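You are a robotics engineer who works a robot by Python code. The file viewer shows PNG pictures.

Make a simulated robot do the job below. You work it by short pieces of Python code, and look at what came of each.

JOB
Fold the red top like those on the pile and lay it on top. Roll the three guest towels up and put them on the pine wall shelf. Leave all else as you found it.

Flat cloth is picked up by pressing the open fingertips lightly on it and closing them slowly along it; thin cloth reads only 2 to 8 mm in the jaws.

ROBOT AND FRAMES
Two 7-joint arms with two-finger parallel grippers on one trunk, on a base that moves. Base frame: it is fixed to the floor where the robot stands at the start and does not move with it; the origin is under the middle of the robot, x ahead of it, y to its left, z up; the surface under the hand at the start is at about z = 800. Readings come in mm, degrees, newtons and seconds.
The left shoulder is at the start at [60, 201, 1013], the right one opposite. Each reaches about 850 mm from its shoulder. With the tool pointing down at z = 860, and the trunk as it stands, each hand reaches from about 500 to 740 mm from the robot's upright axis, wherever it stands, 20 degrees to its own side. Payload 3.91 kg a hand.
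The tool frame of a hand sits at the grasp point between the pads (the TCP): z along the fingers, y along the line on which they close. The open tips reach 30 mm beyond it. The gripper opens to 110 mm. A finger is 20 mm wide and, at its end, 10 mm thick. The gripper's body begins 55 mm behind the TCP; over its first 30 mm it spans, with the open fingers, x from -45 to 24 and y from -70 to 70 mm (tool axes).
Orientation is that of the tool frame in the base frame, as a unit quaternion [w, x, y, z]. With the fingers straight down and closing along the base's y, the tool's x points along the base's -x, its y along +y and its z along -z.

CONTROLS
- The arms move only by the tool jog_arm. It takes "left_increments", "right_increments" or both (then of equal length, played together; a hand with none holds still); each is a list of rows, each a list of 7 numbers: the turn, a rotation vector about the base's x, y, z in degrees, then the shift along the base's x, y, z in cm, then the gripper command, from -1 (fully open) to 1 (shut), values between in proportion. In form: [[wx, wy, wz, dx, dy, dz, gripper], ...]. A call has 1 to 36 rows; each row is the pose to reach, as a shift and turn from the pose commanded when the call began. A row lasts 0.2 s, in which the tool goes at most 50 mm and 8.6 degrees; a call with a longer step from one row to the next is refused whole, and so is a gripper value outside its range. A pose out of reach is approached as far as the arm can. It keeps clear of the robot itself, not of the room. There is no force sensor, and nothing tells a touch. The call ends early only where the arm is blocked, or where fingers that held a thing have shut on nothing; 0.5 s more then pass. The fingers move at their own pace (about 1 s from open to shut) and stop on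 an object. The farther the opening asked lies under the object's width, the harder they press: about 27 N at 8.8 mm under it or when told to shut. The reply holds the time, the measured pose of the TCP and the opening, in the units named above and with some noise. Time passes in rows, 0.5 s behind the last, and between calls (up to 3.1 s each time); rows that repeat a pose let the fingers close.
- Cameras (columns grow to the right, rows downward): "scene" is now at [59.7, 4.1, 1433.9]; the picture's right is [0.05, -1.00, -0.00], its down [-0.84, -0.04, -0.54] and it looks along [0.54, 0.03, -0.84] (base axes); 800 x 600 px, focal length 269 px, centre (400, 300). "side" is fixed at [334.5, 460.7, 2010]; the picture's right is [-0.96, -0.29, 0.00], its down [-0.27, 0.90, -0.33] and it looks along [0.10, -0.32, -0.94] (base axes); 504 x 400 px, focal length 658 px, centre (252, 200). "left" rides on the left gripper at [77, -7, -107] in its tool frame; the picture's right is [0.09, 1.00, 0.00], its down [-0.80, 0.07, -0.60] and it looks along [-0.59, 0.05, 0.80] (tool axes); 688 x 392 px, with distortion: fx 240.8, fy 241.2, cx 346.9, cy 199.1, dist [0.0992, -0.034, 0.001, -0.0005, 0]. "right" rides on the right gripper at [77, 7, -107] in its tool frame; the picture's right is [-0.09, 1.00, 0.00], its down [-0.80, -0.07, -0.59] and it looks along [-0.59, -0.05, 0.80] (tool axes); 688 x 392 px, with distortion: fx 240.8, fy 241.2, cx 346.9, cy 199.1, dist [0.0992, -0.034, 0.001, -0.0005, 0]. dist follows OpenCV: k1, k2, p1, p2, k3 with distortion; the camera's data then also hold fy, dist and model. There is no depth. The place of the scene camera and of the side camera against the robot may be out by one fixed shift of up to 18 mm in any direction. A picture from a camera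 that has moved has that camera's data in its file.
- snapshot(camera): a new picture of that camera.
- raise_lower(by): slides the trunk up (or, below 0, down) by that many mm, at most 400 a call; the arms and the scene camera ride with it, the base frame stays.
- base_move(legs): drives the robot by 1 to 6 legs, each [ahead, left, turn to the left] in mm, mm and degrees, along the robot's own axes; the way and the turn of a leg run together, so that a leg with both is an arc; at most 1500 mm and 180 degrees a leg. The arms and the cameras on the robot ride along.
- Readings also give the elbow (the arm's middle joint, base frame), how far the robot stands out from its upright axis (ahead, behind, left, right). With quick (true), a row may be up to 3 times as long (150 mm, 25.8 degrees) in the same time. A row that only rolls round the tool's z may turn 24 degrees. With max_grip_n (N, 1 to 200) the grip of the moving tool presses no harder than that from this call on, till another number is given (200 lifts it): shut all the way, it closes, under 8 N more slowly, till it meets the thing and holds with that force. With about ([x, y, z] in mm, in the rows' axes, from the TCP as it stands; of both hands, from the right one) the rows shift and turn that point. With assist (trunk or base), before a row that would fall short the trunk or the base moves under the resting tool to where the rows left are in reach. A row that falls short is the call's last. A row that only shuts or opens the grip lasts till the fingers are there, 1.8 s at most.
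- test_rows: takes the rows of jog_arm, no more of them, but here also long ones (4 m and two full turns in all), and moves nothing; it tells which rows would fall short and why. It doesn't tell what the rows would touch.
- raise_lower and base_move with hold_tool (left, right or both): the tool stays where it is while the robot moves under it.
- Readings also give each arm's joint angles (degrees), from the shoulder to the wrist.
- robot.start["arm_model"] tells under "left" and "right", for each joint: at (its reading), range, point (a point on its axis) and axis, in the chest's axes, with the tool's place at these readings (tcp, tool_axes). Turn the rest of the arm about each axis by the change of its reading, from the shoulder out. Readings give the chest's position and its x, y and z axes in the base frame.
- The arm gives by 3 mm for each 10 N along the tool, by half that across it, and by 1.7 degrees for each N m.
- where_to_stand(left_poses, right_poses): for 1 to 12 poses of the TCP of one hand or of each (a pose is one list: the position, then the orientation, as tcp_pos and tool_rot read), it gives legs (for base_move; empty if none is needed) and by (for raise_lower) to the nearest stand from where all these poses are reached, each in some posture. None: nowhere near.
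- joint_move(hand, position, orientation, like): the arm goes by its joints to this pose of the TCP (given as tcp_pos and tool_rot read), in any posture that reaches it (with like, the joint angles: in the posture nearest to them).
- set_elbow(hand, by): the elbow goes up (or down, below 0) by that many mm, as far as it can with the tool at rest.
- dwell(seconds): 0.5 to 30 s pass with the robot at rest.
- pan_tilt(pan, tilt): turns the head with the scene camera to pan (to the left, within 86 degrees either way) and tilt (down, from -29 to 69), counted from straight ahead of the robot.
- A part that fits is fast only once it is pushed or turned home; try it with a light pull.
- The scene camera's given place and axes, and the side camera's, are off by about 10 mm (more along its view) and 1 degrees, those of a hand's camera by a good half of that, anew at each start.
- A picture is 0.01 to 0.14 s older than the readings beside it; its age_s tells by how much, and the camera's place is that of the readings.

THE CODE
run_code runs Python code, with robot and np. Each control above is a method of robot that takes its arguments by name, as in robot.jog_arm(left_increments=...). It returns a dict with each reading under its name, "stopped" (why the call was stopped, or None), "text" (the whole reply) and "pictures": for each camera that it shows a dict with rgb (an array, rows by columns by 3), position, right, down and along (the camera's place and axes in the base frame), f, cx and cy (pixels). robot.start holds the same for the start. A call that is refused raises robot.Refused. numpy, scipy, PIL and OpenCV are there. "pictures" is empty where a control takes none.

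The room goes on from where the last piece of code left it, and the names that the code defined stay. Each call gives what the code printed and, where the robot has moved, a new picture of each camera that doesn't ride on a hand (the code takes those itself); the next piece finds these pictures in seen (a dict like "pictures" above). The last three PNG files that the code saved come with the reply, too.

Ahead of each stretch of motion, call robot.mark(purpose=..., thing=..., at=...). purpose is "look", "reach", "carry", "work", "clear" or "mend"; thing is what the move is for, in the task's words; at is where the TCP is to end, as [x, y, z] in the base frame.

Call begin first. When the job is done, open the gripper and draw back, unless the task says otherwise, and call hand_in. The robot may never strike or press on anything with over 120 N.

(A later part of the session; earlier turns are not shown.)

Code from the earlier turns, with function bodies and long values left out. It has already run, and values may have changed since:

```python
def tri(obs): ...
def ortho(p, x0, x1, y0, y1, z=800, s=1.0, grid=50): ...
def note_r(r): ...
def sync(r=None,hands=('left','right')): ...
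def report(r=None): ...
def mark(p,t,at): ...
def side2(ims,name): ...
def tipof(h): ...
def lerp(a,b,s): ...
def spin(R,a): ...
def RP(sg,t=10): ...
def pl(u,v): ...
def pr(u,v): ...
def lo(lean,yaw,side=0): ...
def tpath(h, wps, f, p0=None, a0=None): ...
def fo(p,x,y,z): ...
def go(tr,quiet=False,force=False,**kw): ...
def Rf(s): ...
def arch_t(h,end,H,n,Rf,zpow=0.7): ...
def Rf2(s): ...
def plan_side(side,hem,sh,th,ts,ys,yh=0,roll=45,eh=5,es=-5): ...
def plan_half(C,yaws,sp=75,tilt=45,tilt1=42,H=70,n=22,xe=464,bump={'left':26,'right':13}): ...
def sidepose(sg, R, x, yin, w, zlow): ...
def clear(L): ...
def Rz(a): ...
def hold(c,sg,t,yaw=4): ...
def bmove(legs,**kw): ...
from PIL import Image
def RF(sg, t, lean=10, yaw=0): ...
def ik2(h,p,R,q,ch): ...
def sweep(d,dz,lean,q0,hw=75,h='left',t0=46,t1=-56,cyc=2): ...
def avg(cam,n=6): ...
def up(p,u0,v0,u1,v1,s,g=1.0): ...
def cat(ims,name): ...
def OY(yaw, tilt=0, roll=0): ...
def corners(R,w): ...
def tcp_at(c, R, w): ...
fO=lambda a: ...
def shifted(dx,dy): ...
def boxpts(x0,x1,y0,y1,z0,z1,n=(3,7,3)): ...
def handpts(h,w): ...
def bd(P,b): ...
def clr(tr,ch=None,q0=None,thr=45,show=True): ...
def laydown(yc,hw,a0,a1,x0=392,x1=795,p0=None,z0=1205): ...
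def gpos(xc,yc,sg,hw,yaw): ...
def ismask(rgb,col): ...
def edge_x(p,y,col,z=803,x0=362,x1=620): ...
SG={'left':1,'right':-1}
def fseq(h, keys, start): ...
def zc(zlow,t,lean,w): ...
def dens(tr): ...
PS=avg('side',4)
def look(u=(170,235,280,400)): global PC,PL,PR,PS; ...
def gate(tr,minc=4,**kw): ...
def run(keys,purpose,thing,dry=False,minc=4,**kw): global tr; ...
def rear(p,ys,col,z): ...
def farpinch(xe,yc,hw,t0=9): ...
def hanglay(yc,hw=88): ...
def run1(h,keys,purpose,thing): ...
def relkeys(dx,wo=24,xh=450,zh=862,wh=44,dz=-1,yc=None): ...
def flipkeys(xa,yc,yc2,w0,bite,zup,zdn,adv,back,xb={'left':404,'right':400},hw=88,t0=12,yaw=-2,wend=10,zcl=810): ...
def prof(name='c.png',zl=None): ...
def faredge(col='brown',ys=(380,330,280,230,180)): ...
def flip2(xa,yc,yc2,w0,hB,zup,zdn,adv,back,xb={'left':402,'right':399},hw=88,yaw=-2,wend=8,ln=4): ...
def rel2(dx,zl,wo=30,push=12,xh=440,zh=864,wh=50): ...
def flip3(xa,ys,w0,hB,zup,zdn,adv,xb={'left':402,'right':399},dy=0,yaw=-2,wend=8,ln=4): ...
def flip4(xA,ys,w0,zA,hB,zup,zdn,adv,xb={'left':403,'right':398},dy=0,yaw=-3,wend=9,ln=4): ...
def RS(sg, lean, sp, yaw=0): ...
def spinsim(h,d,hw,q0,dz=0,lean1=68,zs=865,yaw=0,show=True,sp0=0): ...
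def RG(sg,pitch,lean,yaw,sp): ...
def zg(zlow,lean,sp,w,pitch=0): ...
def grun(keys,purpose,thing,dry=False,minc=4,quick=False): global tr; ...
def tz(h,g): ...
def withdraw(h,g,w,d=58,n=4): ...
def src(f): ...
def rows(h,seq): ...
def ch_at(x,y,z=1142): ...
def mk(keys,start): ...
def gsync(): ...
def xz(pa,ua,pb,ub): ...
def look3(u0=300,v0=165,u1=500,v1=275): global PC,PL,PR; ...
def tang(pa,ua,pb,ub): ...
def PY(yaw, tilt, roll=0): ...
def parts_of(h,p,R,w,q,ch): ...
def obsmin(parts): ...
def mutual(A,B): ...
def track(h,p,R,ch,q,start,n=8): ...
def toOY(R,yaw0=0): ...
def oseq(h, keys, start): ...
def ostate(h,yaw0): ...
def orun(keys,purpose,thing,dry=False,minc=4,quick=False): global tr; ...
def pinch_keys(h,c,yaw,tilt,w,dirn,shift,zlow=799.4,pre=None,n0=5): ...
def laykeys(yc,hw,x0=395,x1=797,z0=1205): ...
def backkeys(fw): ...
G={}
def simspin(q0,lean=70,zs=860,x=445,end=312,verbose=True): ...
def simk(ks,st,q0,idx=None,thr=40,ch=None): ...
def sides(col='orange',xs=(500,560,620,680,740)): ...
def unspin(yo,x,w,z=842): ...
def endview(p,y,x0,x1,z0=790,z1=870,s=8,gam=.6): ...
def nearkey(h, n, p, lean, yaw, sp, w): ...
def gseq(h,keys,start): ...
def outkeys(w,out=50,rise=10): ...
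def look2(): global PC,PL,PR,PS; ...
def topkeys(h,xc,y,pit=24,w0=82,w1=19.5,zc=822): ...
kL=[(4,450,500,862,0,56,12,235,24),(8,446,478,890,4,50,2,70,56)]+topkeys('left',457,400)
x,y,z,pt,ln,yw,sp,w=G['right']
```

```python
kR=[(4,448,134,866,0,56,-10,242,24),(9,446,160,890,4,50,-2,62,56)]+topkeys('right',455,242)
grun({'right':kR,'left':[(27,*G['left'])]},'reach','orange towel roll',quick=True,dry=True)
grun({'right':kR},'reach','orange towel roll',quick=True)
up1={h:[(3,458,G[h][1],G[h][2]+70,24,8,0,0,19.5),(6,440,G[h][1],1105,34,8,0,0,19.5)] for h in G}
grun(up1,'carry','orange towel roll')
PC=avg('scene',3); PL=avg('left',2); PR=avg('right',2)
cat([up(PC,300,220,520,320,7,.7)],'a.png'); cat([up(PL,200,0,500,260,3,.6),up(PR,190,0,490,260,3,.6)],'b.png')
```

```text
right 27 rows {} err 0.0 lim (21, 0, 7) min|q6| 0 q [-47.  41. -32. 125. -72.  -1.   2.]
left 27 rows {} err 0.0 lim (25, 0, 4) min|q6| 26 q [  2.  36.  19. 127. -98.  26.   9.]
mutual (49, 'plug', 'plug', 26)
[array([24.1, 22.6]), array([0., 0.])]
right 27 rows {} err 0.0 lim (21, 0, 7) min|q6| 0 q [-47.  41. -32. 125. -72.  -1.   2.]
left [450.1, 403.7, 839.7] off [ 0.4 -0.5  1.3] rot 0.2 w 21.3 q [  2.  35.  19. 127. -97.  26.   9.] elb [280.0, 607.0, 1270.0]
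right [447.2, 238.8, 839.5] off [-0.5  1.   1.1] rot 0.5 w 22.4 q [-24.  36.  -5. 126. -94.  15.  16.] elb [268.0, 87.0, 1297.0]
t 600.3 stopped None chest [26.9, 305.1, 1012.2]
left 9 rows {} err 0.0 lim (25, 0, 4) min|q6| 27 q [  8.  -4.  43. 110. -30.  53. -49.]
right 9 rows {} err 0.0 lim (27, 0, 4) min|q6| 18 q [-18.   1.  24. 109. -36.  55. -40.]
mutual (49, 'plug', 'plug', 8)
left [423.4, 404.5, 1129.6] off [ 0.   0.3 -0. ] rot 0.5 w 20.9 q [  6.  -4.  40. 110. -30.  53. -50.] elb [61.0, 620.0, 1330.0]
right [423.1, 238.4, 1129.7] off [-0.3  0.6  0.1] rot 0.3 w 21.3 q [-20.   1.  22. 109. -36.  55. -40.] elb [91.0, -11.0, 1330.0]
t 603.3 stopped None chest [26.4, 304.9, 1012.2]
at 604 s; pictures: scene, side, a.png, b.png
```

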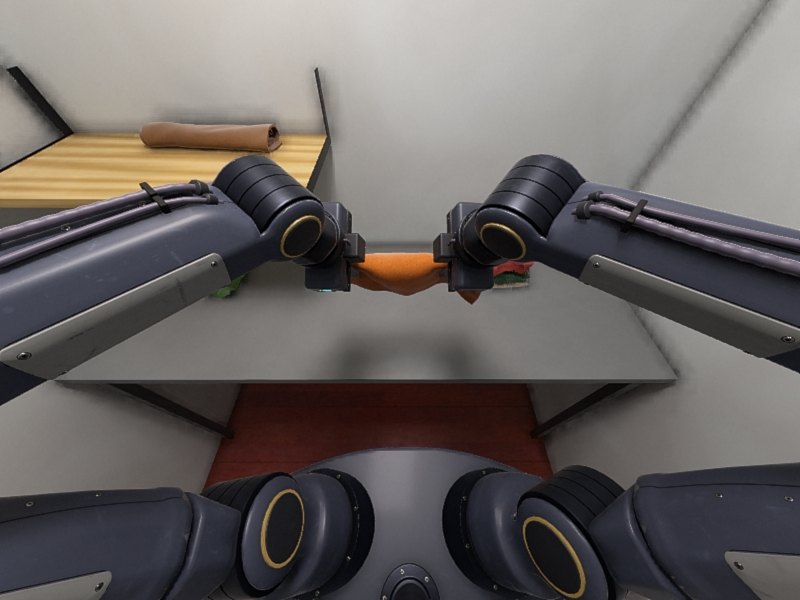

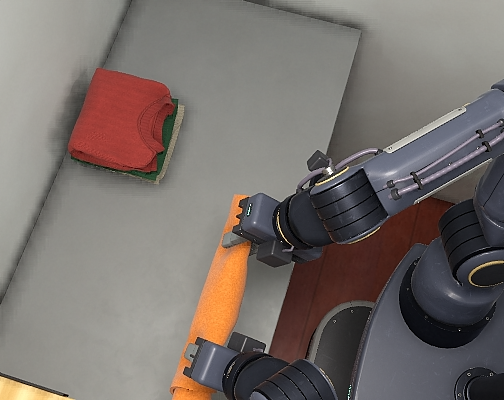

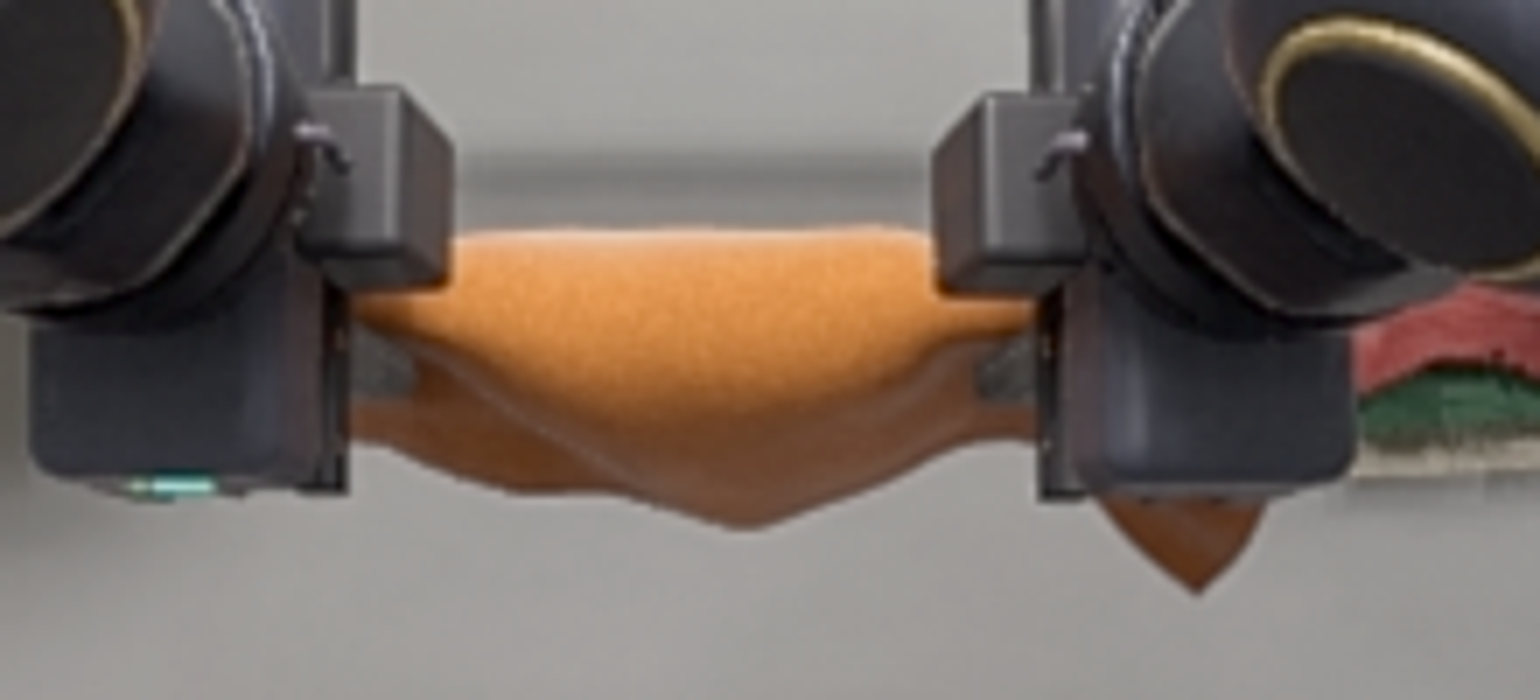

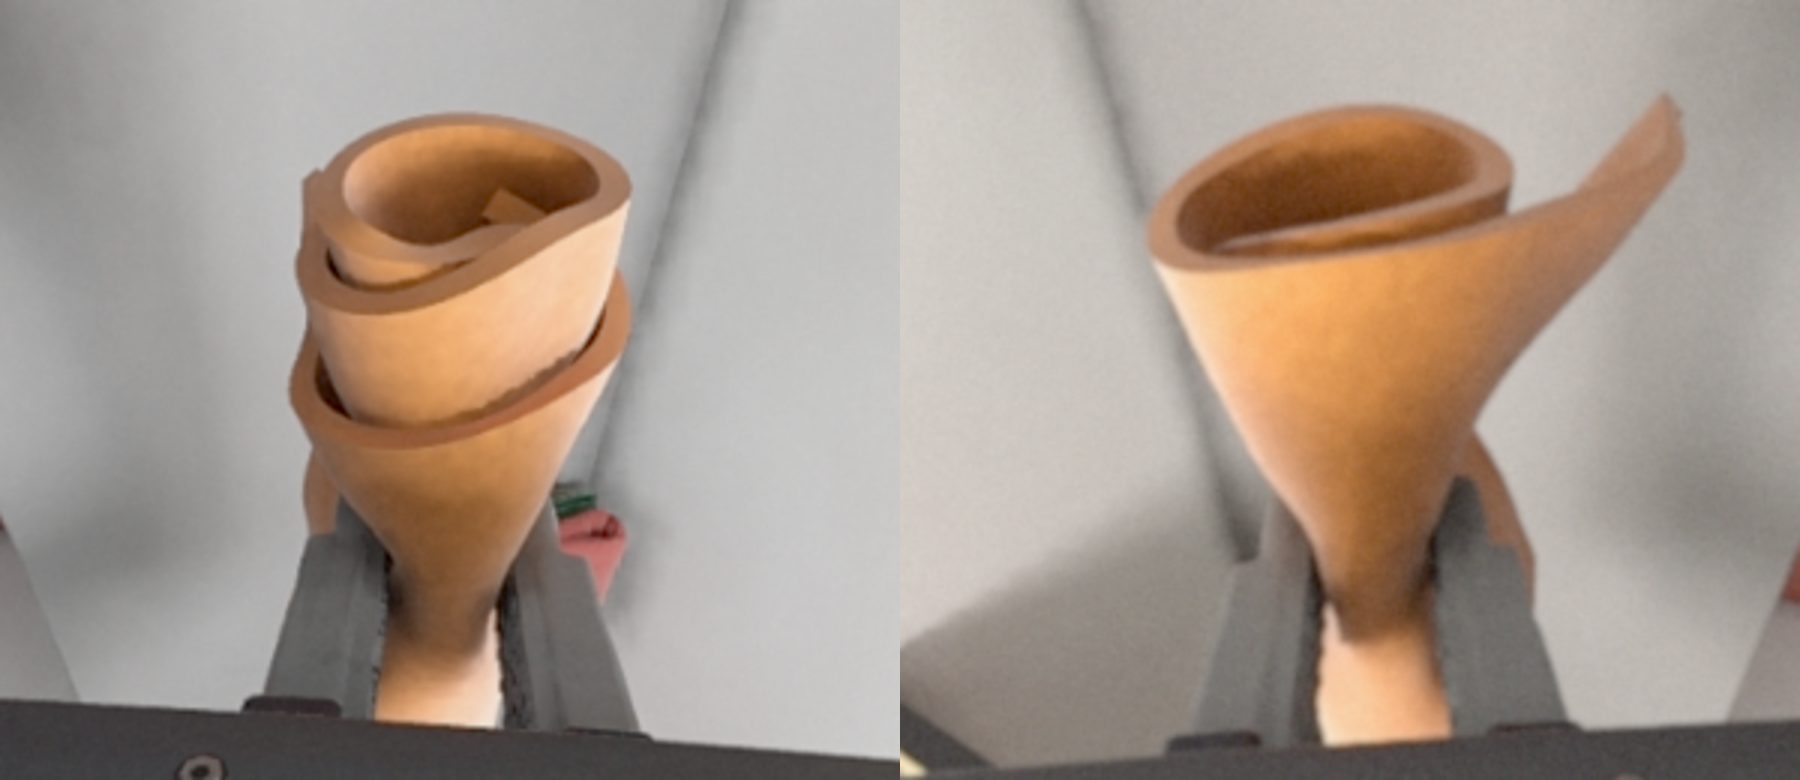

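```python
print('right tail corner',tri([(PC,471,305),(PR,446,31.7)]), tipof('right'))
mark('carry','orange towel roll',[520,725,1260])
r=note_r(robot.raise_lower(by=130)); sync()
r=bmove([[80,408,0]]); gsync(); print({h:np.round(G[h],1).tolist() for h in G})
PC=avg('scene',3); PL=avg('left',2); PR=avg('right',2)
cat([up(PC,290,180,510,320,6,.8)],'a.png'); cat([up(PL,200,0,650,300,2,.8),up(PR,40,0,490,300,2,.8)],'b.png')
```

```text
right tail corner (array([ 413.7,  184.8, 1027.2]), [1.2, 1.2]) [ 440.  242. 1105.]
left [501.6, 813.9, 1259.2] off [0. 0. 0.] rot 0.0 w 20.9 q [  9.  -4.  43. 111. -30.  53. -50.] elb [139.0, 1029.0, 1460.0]
right [501.6, 648.5, 1259.4] off [0. 0. 0.] rot 0.0 w 21.3 q [-21.   1.  21. 109. -36.  55. -40.] elb [169.0, 400.0, 1461.0]
t 608.7 stopped None chest [104.8, 715.5, 1142.3]
[105.7, 710.9, 0.4] [430.0, 290.0, 390.0, 390.0]
{'left': [518.2, 809.8, 1234.5, 34.0, 8.0, 0.0, 0.0, 19.5], 'right': [518.2, 652.6, 1234.7, 34.0, 8.0, 0.0, 0.0, 19.5]}
at 609 s; pictures: scene, side, a.png, b.png
```

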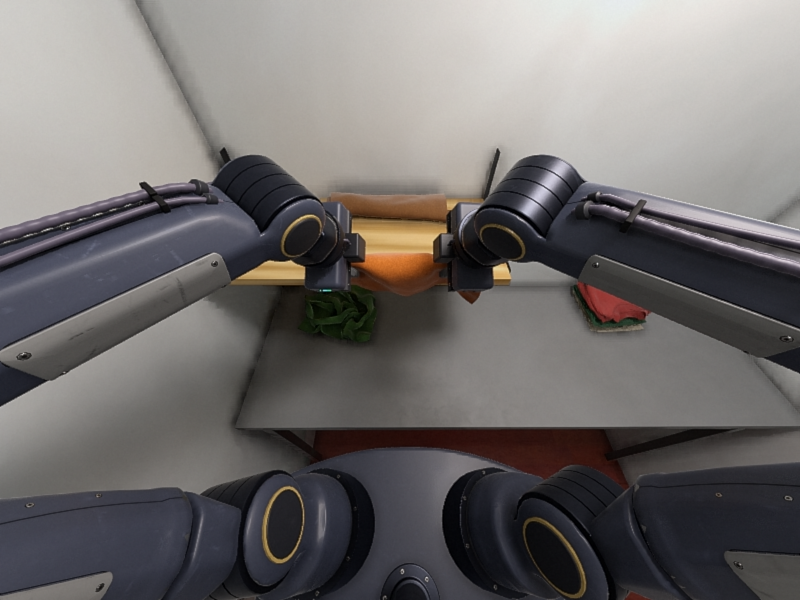

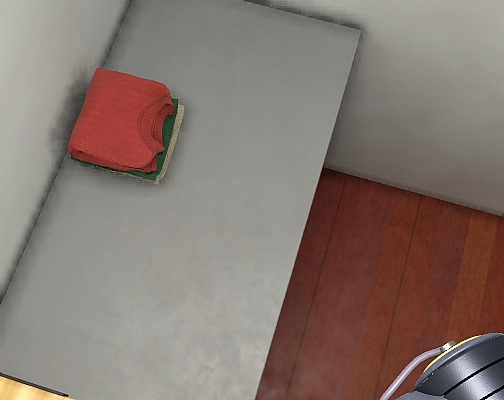

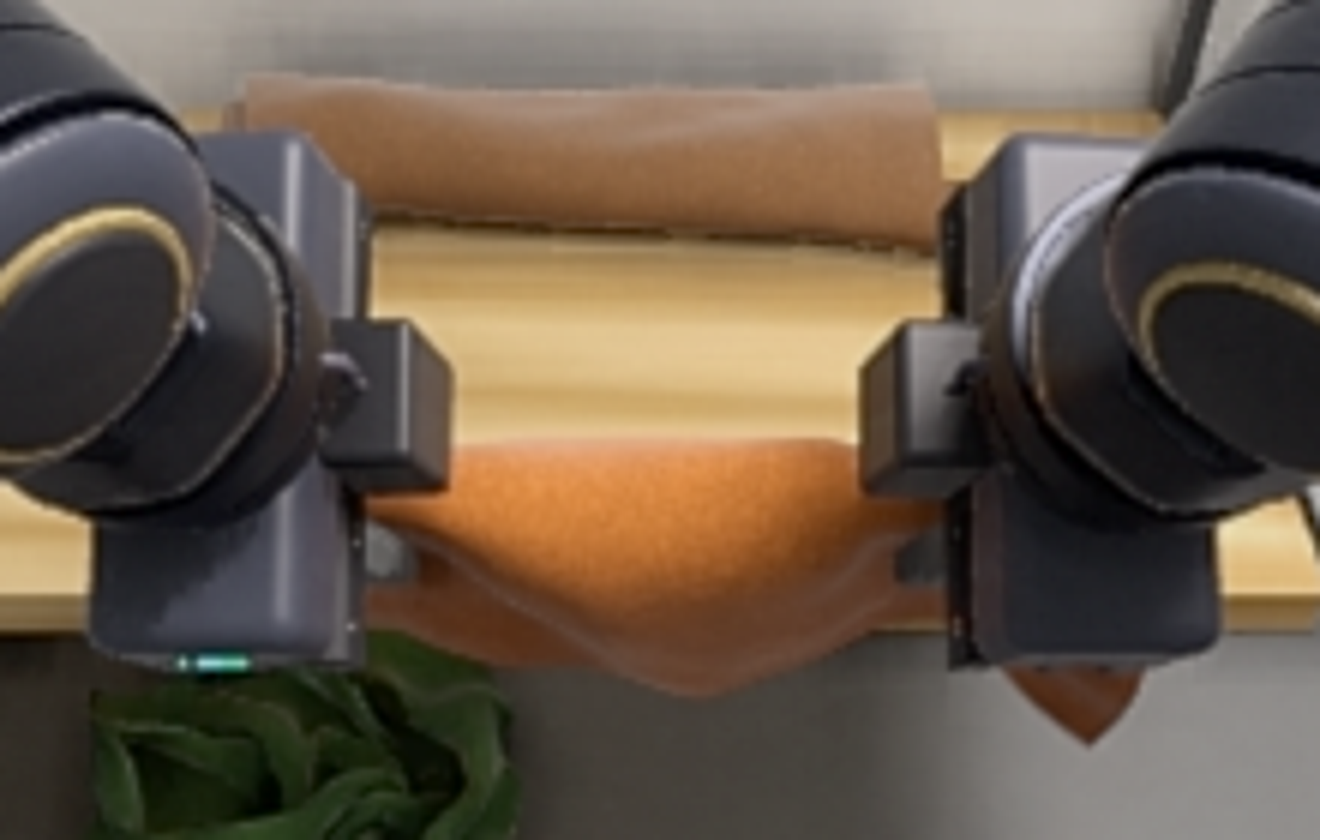

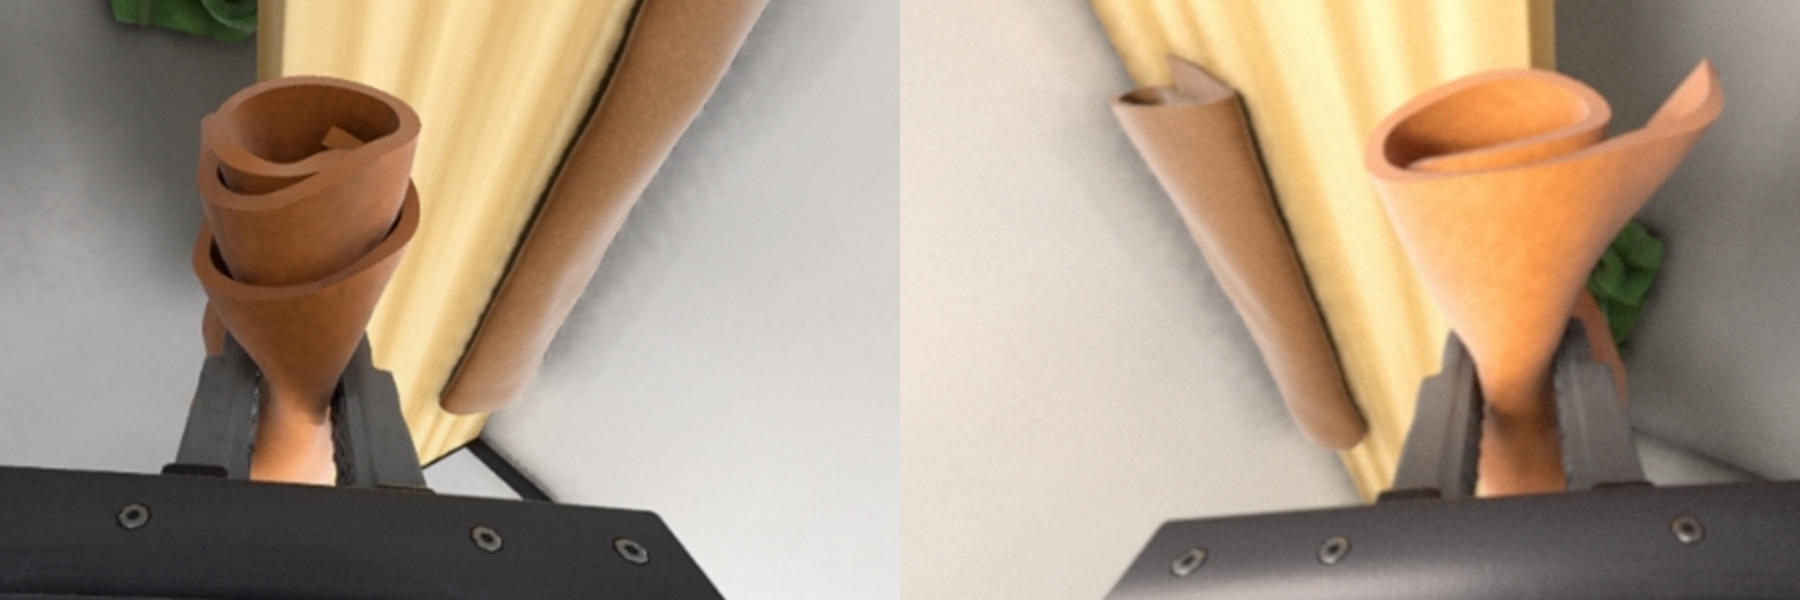

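```python
yc=757; hw=78.5; w=17.5
ks={h:[(2,535,G[h][1]+5,1252,34,8,0,0,w),(6,750,yc+SG[h]*hw,1248,33,8,0,0,w),(2,748,yc+SG[h]*hw,1226,32,8,0,0,w),(2,716,yc+SG[h]*hw,1203,30,8,0,0,w),(3,680,yc+SG[h]*hw,1175,26,8,0,0,w),(2,686,yc+SG[h]*hw,1167,14,8,0,0,w)] for h in G}
grun(ks,'carry','orange towel roll'); look3(300,165,500,285)
```

```text
left 18 rows {} err 0.0 lim (41, 17, 6) min|q6| 54 q [  5.  36.  37.  70. -39.  74. -60.]
right 18 rows {} err 0.0 lim (43, 17, 6) min|q6| 56 q [-13.  39.  19.  66. -31.  72. -57.]
mutual (48, 'plug', 'plug', 17)
left [678.1, 838.3, 1199.8] off [-0.7 -1.4  4. ] rot 0.2 w 20.1 q [  5.  36.  37.  70. -39.  75. -60.] elb [360.0, 1029.0, 1393.0]
right [678.0, 674.5, 1200.1] off [-0.8  0.2  4.3] rot 0.3 w 20.1 q [-14.  38.  19.  66. -30.  72. -57.] elb [368.0, 471.0, 1409.0]
t 612.9 stopped None chest [105.0, 715.3, 1142.3]
at 613 s; pictures: scene, side, a.png, b.png
```

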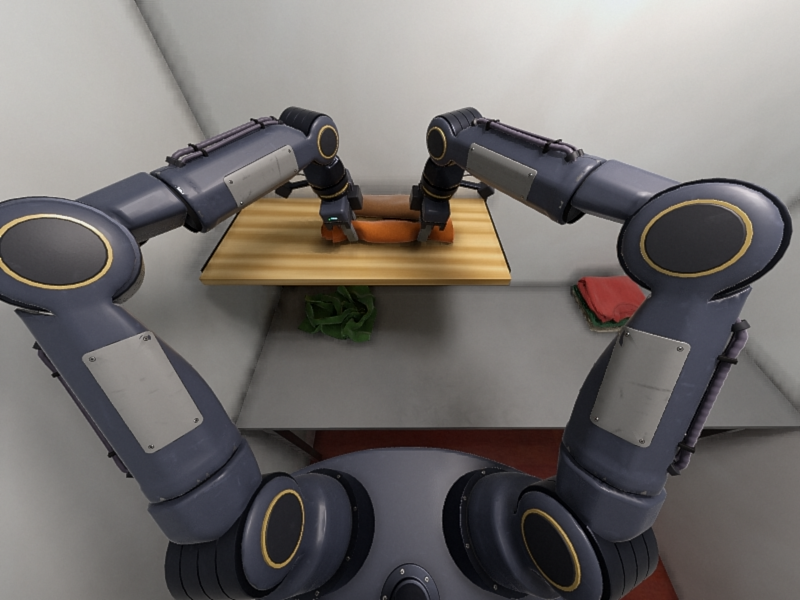

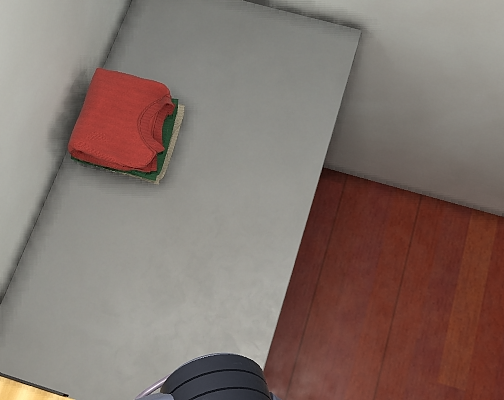

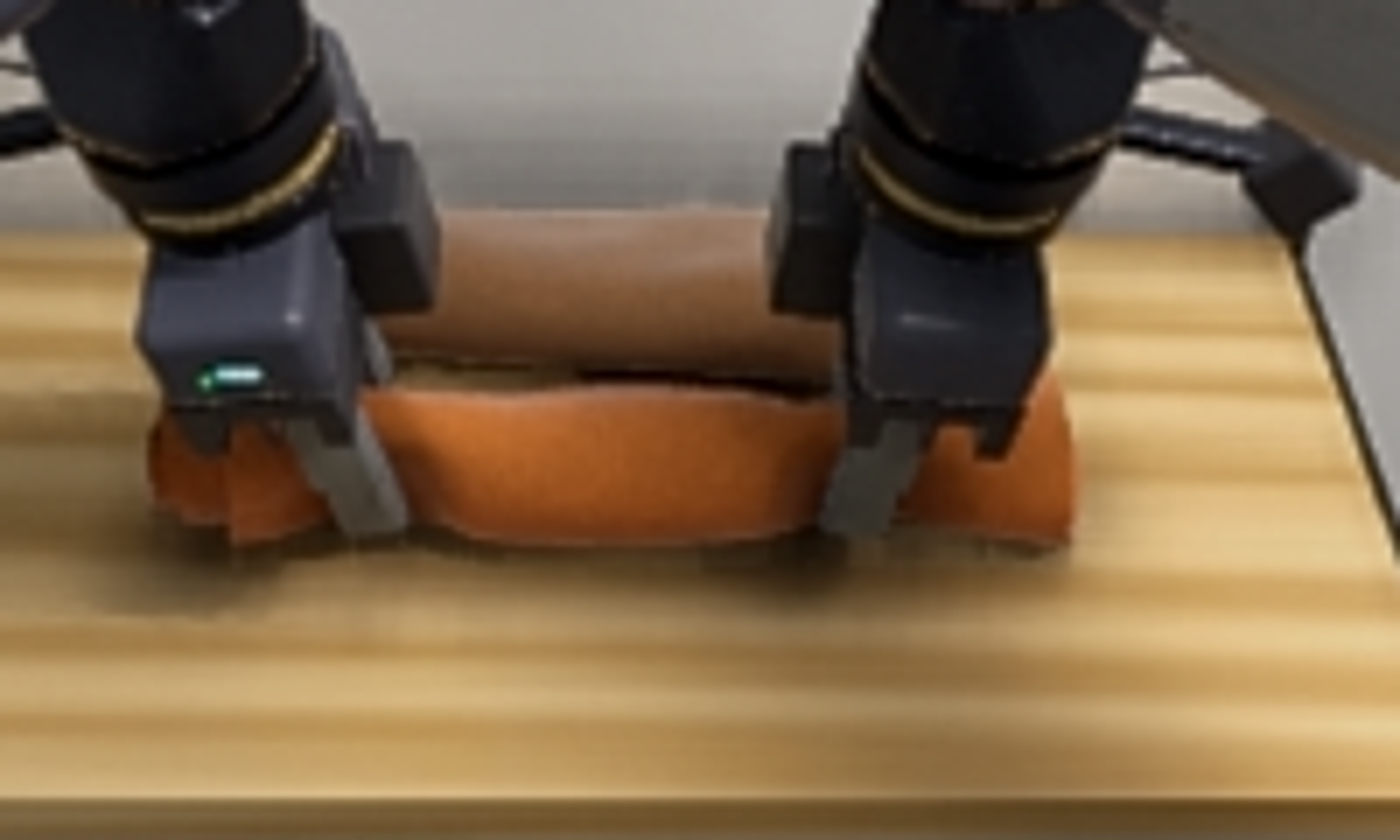

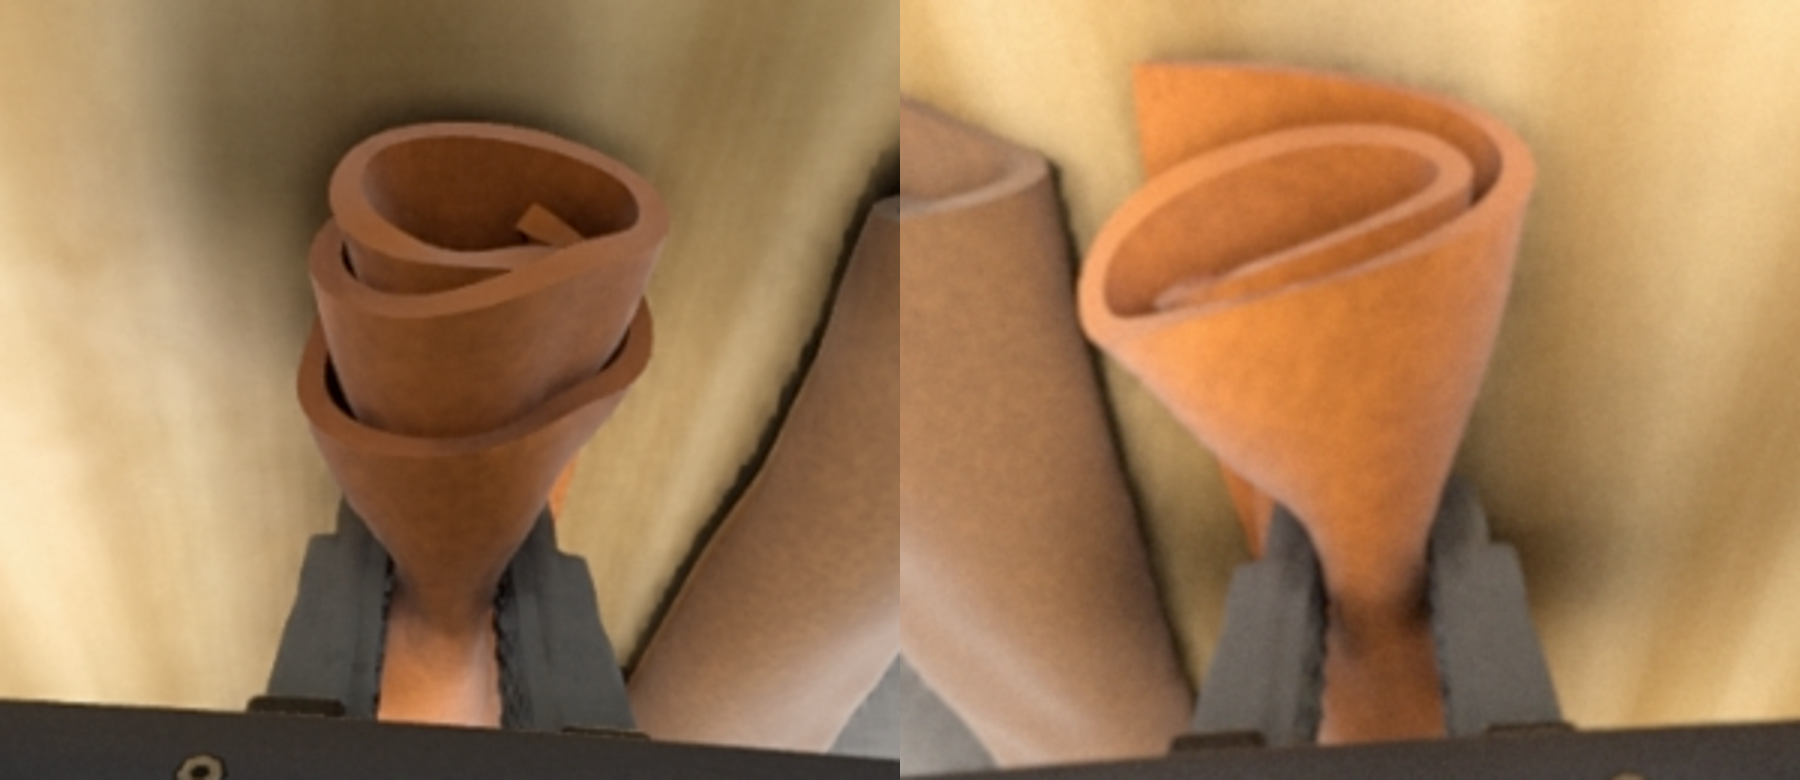

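```python
X={'left':755,'right':749}
k1={h:[(1,688,G[h][1],1171,14,8,0,0,w),(6,X[h],G[h][1],1171,18,8,0,0,w)] for h in G}
k2={h:[(3,X[h]-11,G[h][1],1176,19,8,0,0,62),(2,X[h]-19,G[h][1],1200,22,8,0,0,66),(3,X[h]-44,G[h][1],1244,30,8,0,0,66)] for h in G}
grun({h:k1[h]+k2[h] for h in G},'carry','orange towel roll',dry=True)
grun(k1,'carry','orange towel roll'); look3(300,165,500,285)
```

```text
left 15 rows {} err 0.0 lim (39, 5, 6) min|q6| 66 q [  4.  30.  38.  71. -43.  66. -59.]
right 15 rows {} err 0.0 lim (42, 5, 6) min|q6| 64 q [-18.  32.  18.  68. -37.  64. -55.]
mutual (48, 'plug', 'plug', 3)
[array([18.9,  3.2]), array([18.9,  3.2])]
left 7 rows {} err 0.0 lim (39, 5, 6) min|q6| 75 q [  2.  46.  35.  54. -43.  76. -65.]
right 7 rows {} err 0.0 lim (42, 2, 6) min|q6| 72 q [-14.  47.  18.  51. -32.  73. -62.]
mutual (48, 'plug', 'plug', 5)
left [744.4, 839.1, 1201.1] off [-1.4 -0.6  1.8] rot 0.3 w 19.8 q [  1.  45.  35.  55. -42.  76. -65.] elb [400.0, 1005.0, 1366.0]
right [738.8, 674.8, 1200.9] off [-1.   0.5  1.6] rot 0.6 w 20.1 q [-14.  47.  18.  52. -32.  73. -62.] elb [403.0, 493.0, 1381.0]
t 614.8 stopped None chest [105.9, 715.5, 1142.0]
at 615 s; pictures: scene, side, a.png, b.png
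```

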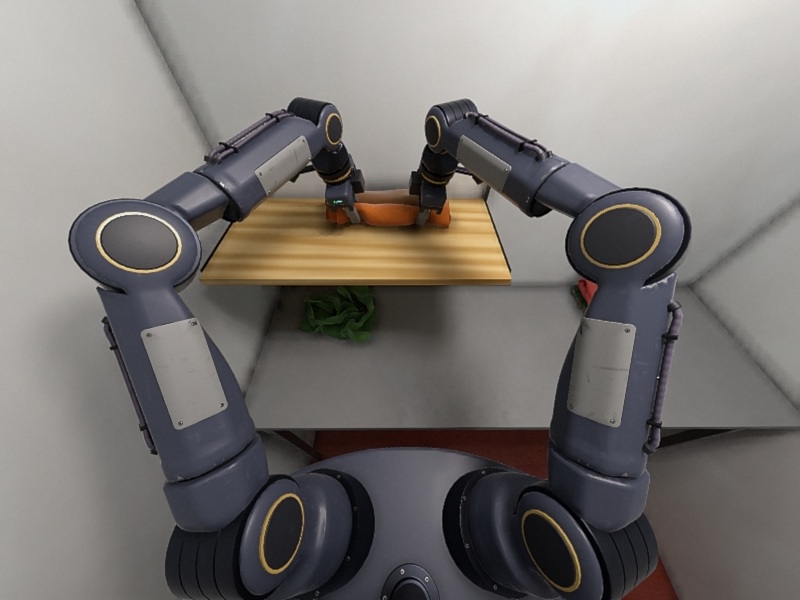

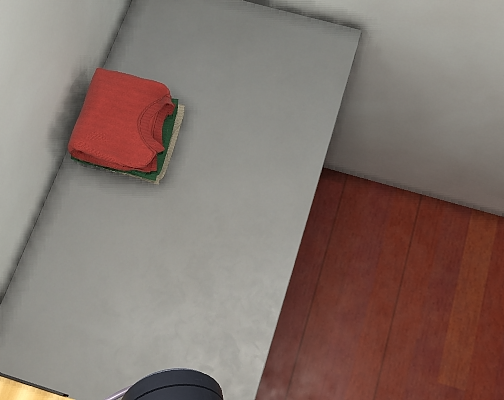

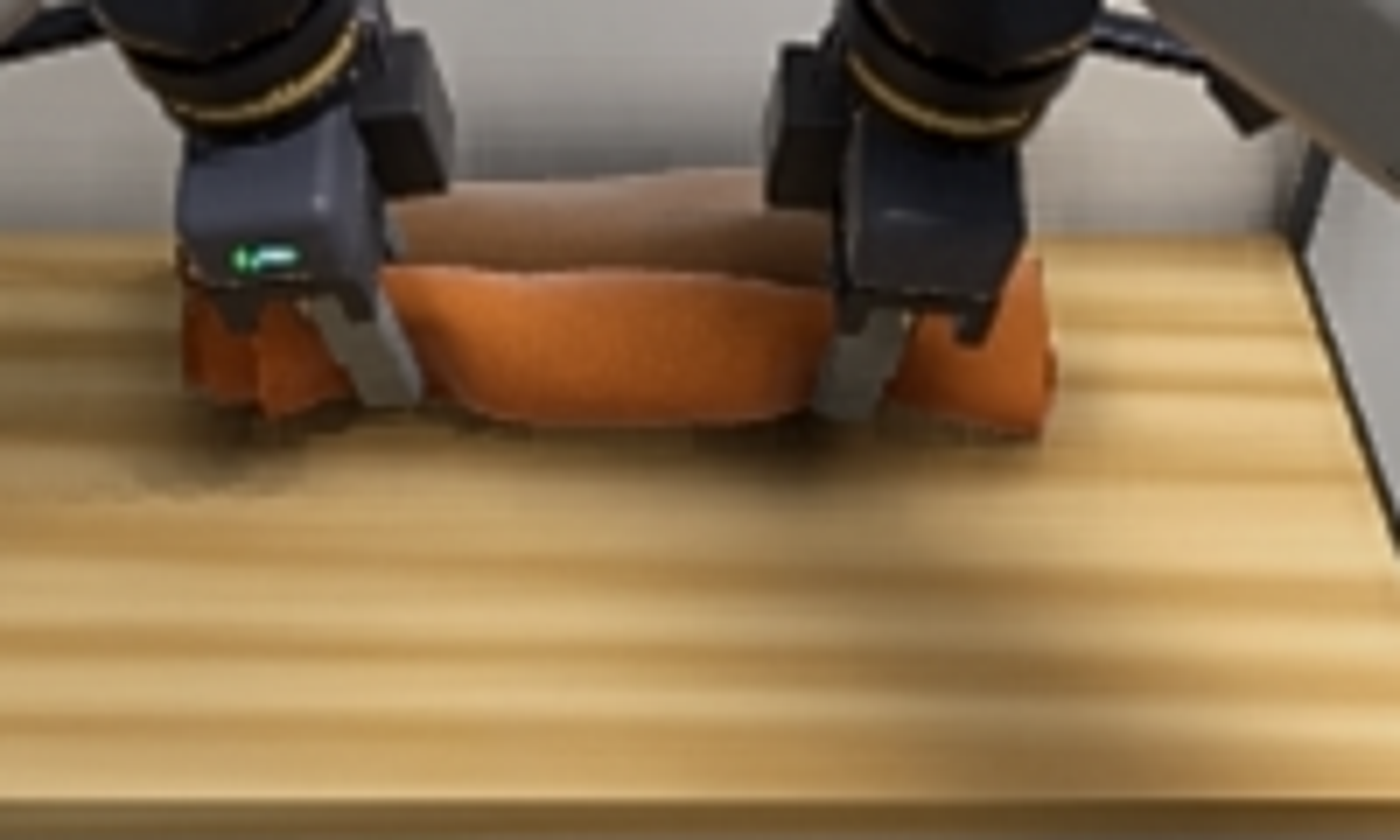

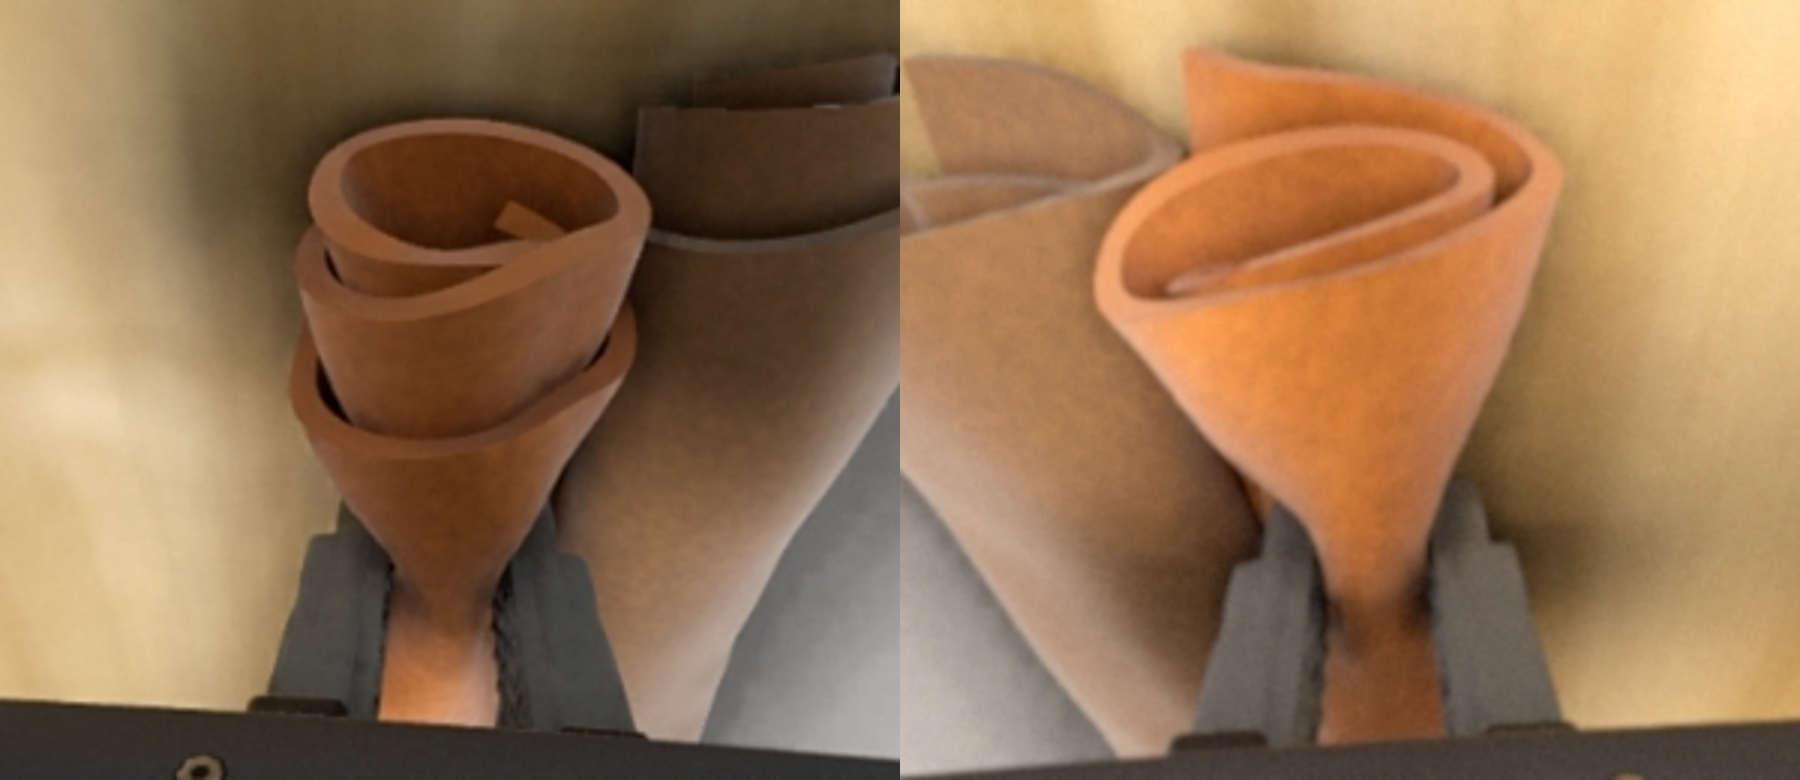

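```python
grun(k2,'clear','orange towel roll'); look3(300,165,500,285)
side2([ortho(p,680,880,590,930,z=1178,s=2.6) for p in (PL,PR)],'c.png')
```

```text
left 8 rows {} err 0.0 lim (40, 0, 6) min|q6| 66 q [  4.  29.  37.  71. -43.  66. -60.]
right 8 rows {} err 0.0 lim (43, 0, 6) min|q6| 64 q [-18.  32.  17.  68. -37.  64. -55.]
mutual (48, 'plug', 'plug', 0)
left [696.0, 839.3, 1269.7] off [-0.1 -0.4 -0. ] rot 0.3 w 66.1 q [  4.  29.  39.  71. -44.  66. -59.] elb [328.0, 1030.0, 1415.0]
right [689.8, 674.3, 1269.7] off [-0.3 -0.  -0. ] rot 0.2 w 66.9 q [-18.  31.  17.  69. -36.  64. -55.] elb [331.0, 467.0, 1433.0]
t 616.8 stopped None chest [105.8, 715.5, 1142.3]
at 617 s; pictures: scene, side, a.png, b.png, c.png
```

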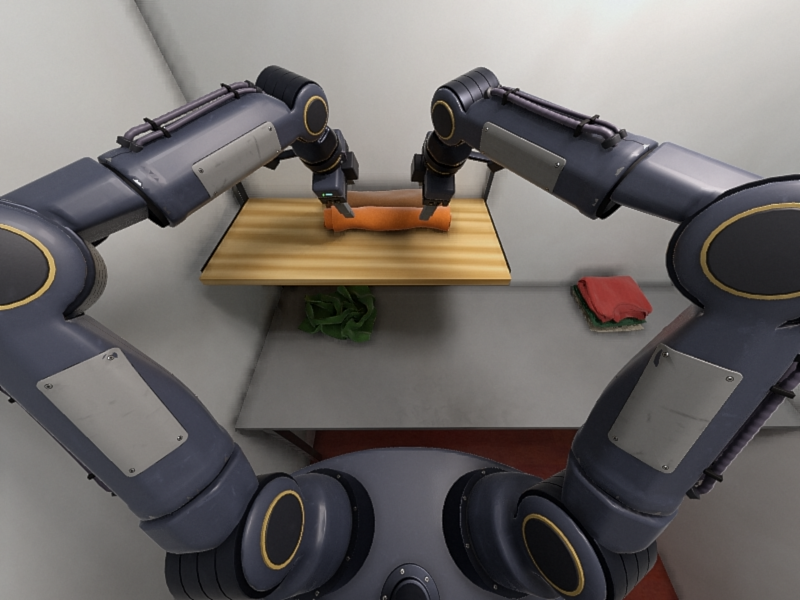

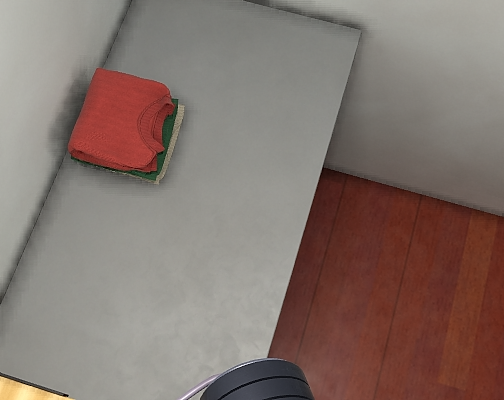

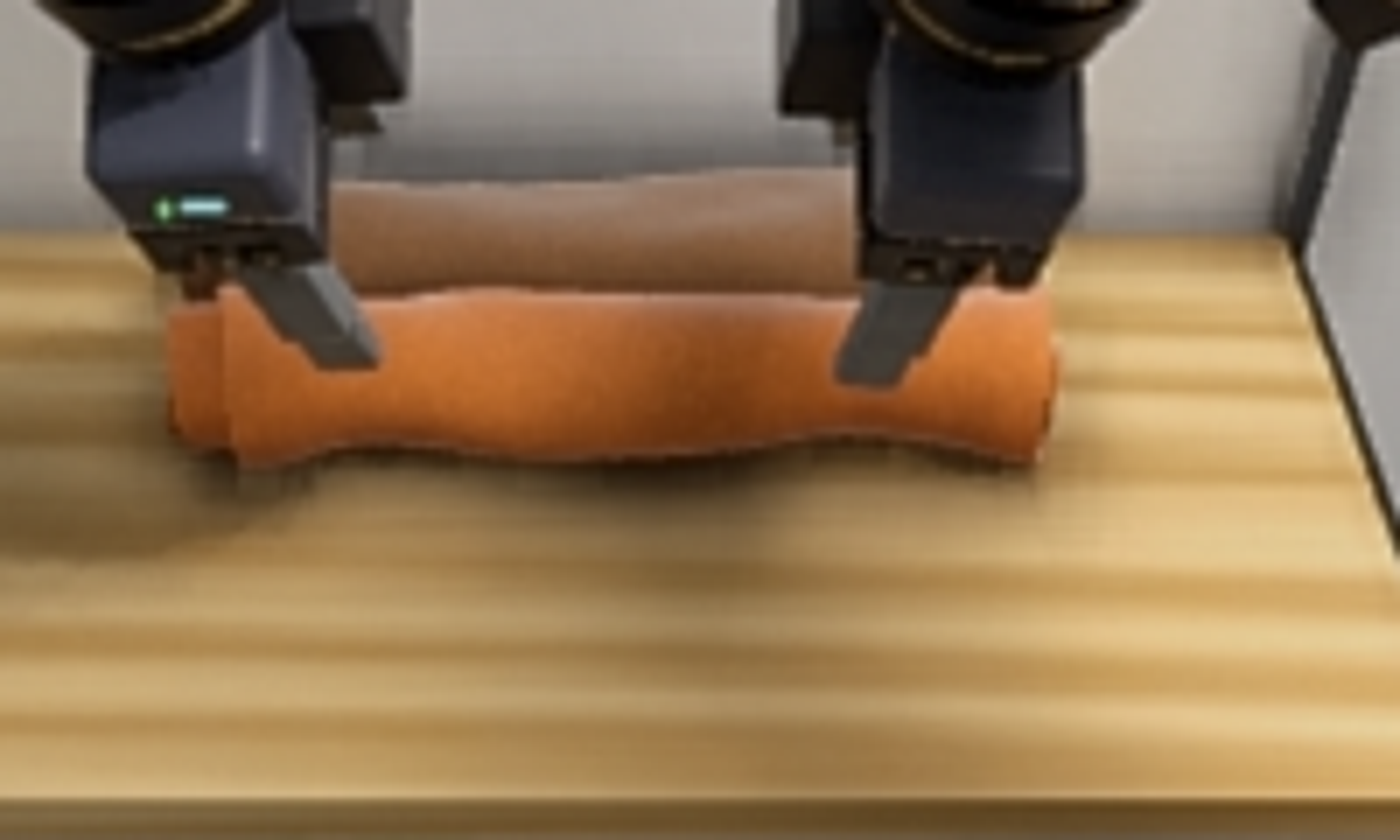

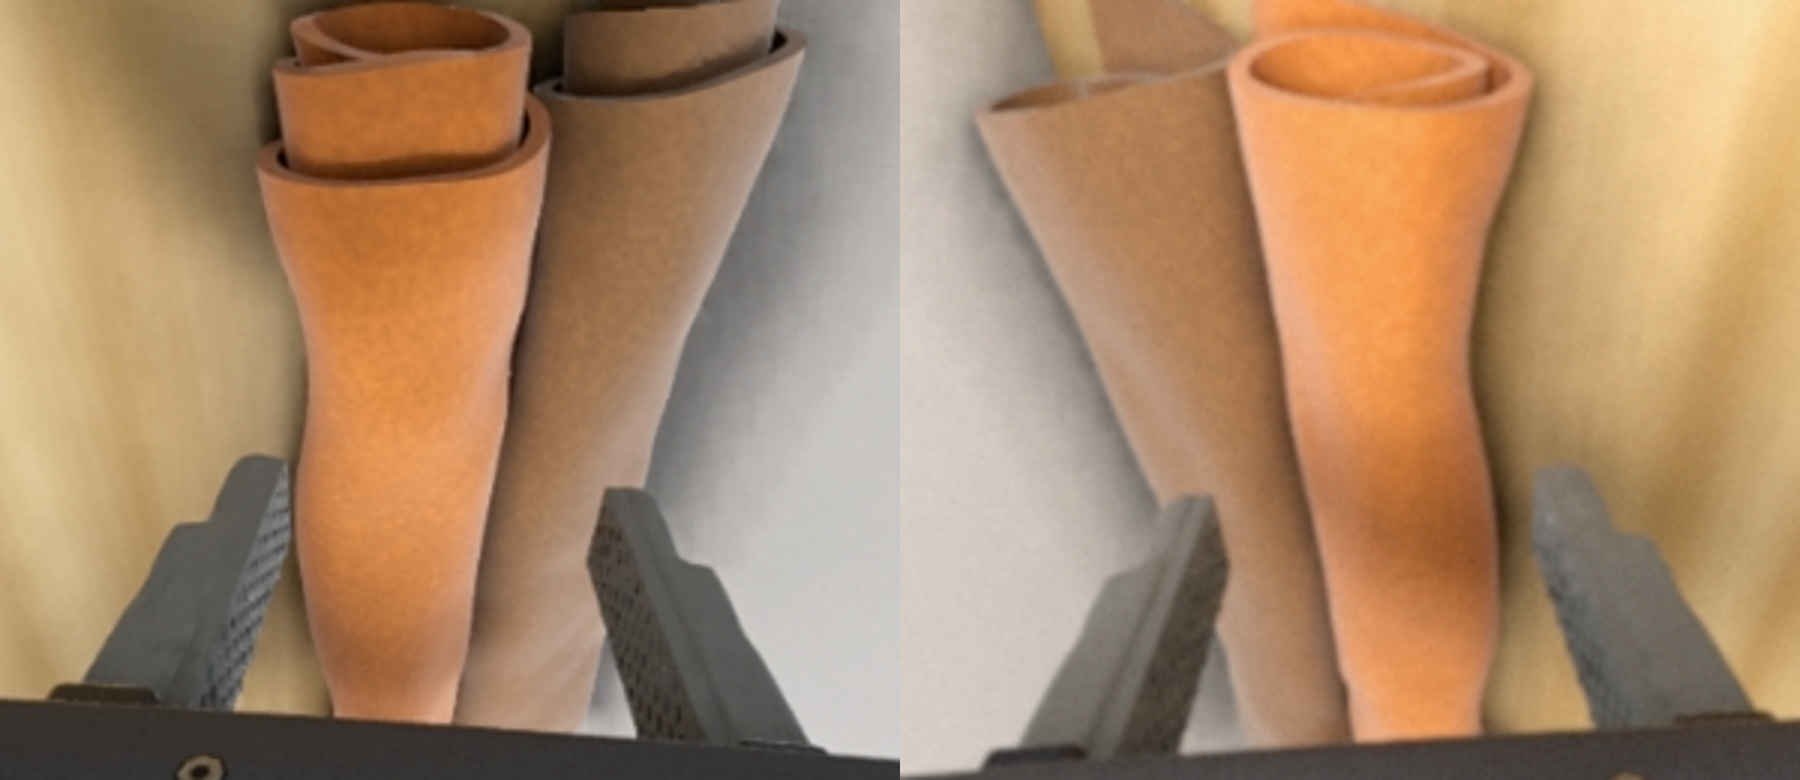

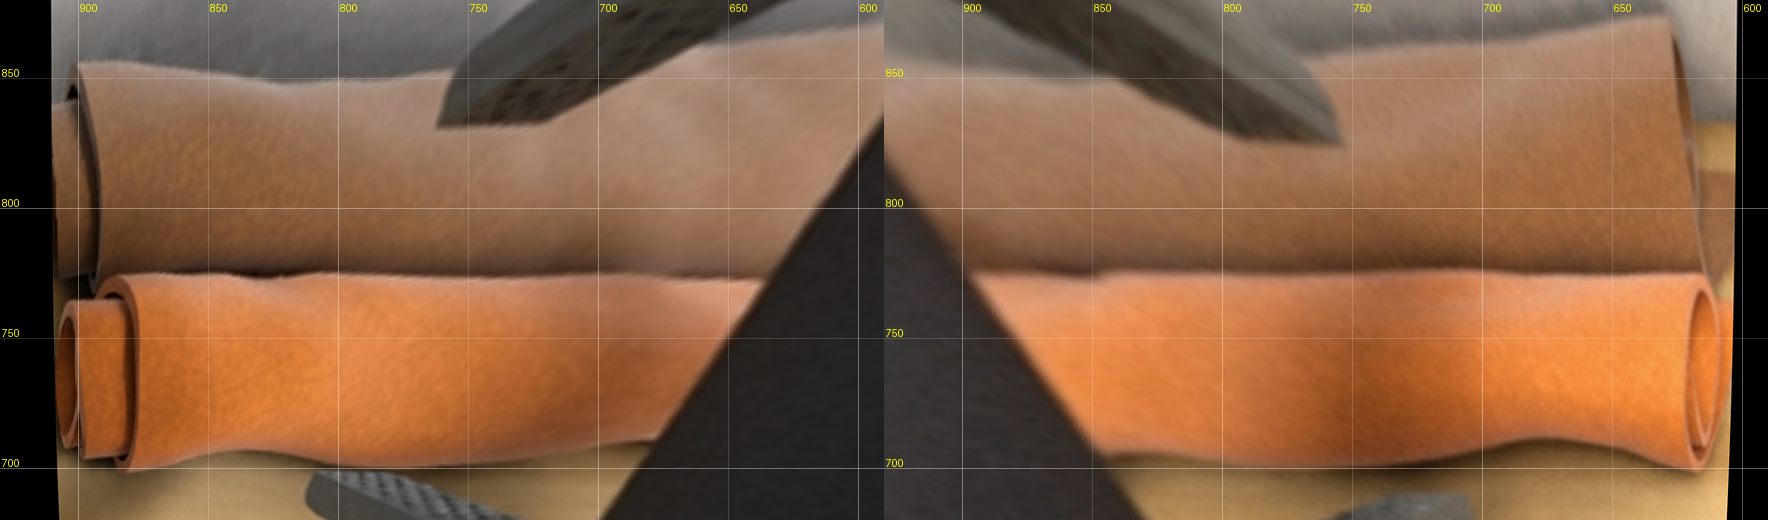

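```python
PC=avg('scene',10); PCg1=PC
up(PC,292,278,386,348,14,.45).save('a.png')
I=ortho(PC,580,870,780,1110,z=808,s=3.6); I=Image.fromarray((255*(np.array(I)/255.)**.45).astype(np.uint8)); I.save('b.png')
p0=robot.start['pictures']['scene']; print(p0['position'])
```

```text
[  59.7    4.1 1433.9]
at 617 s; pictures: a.png, b.png
```

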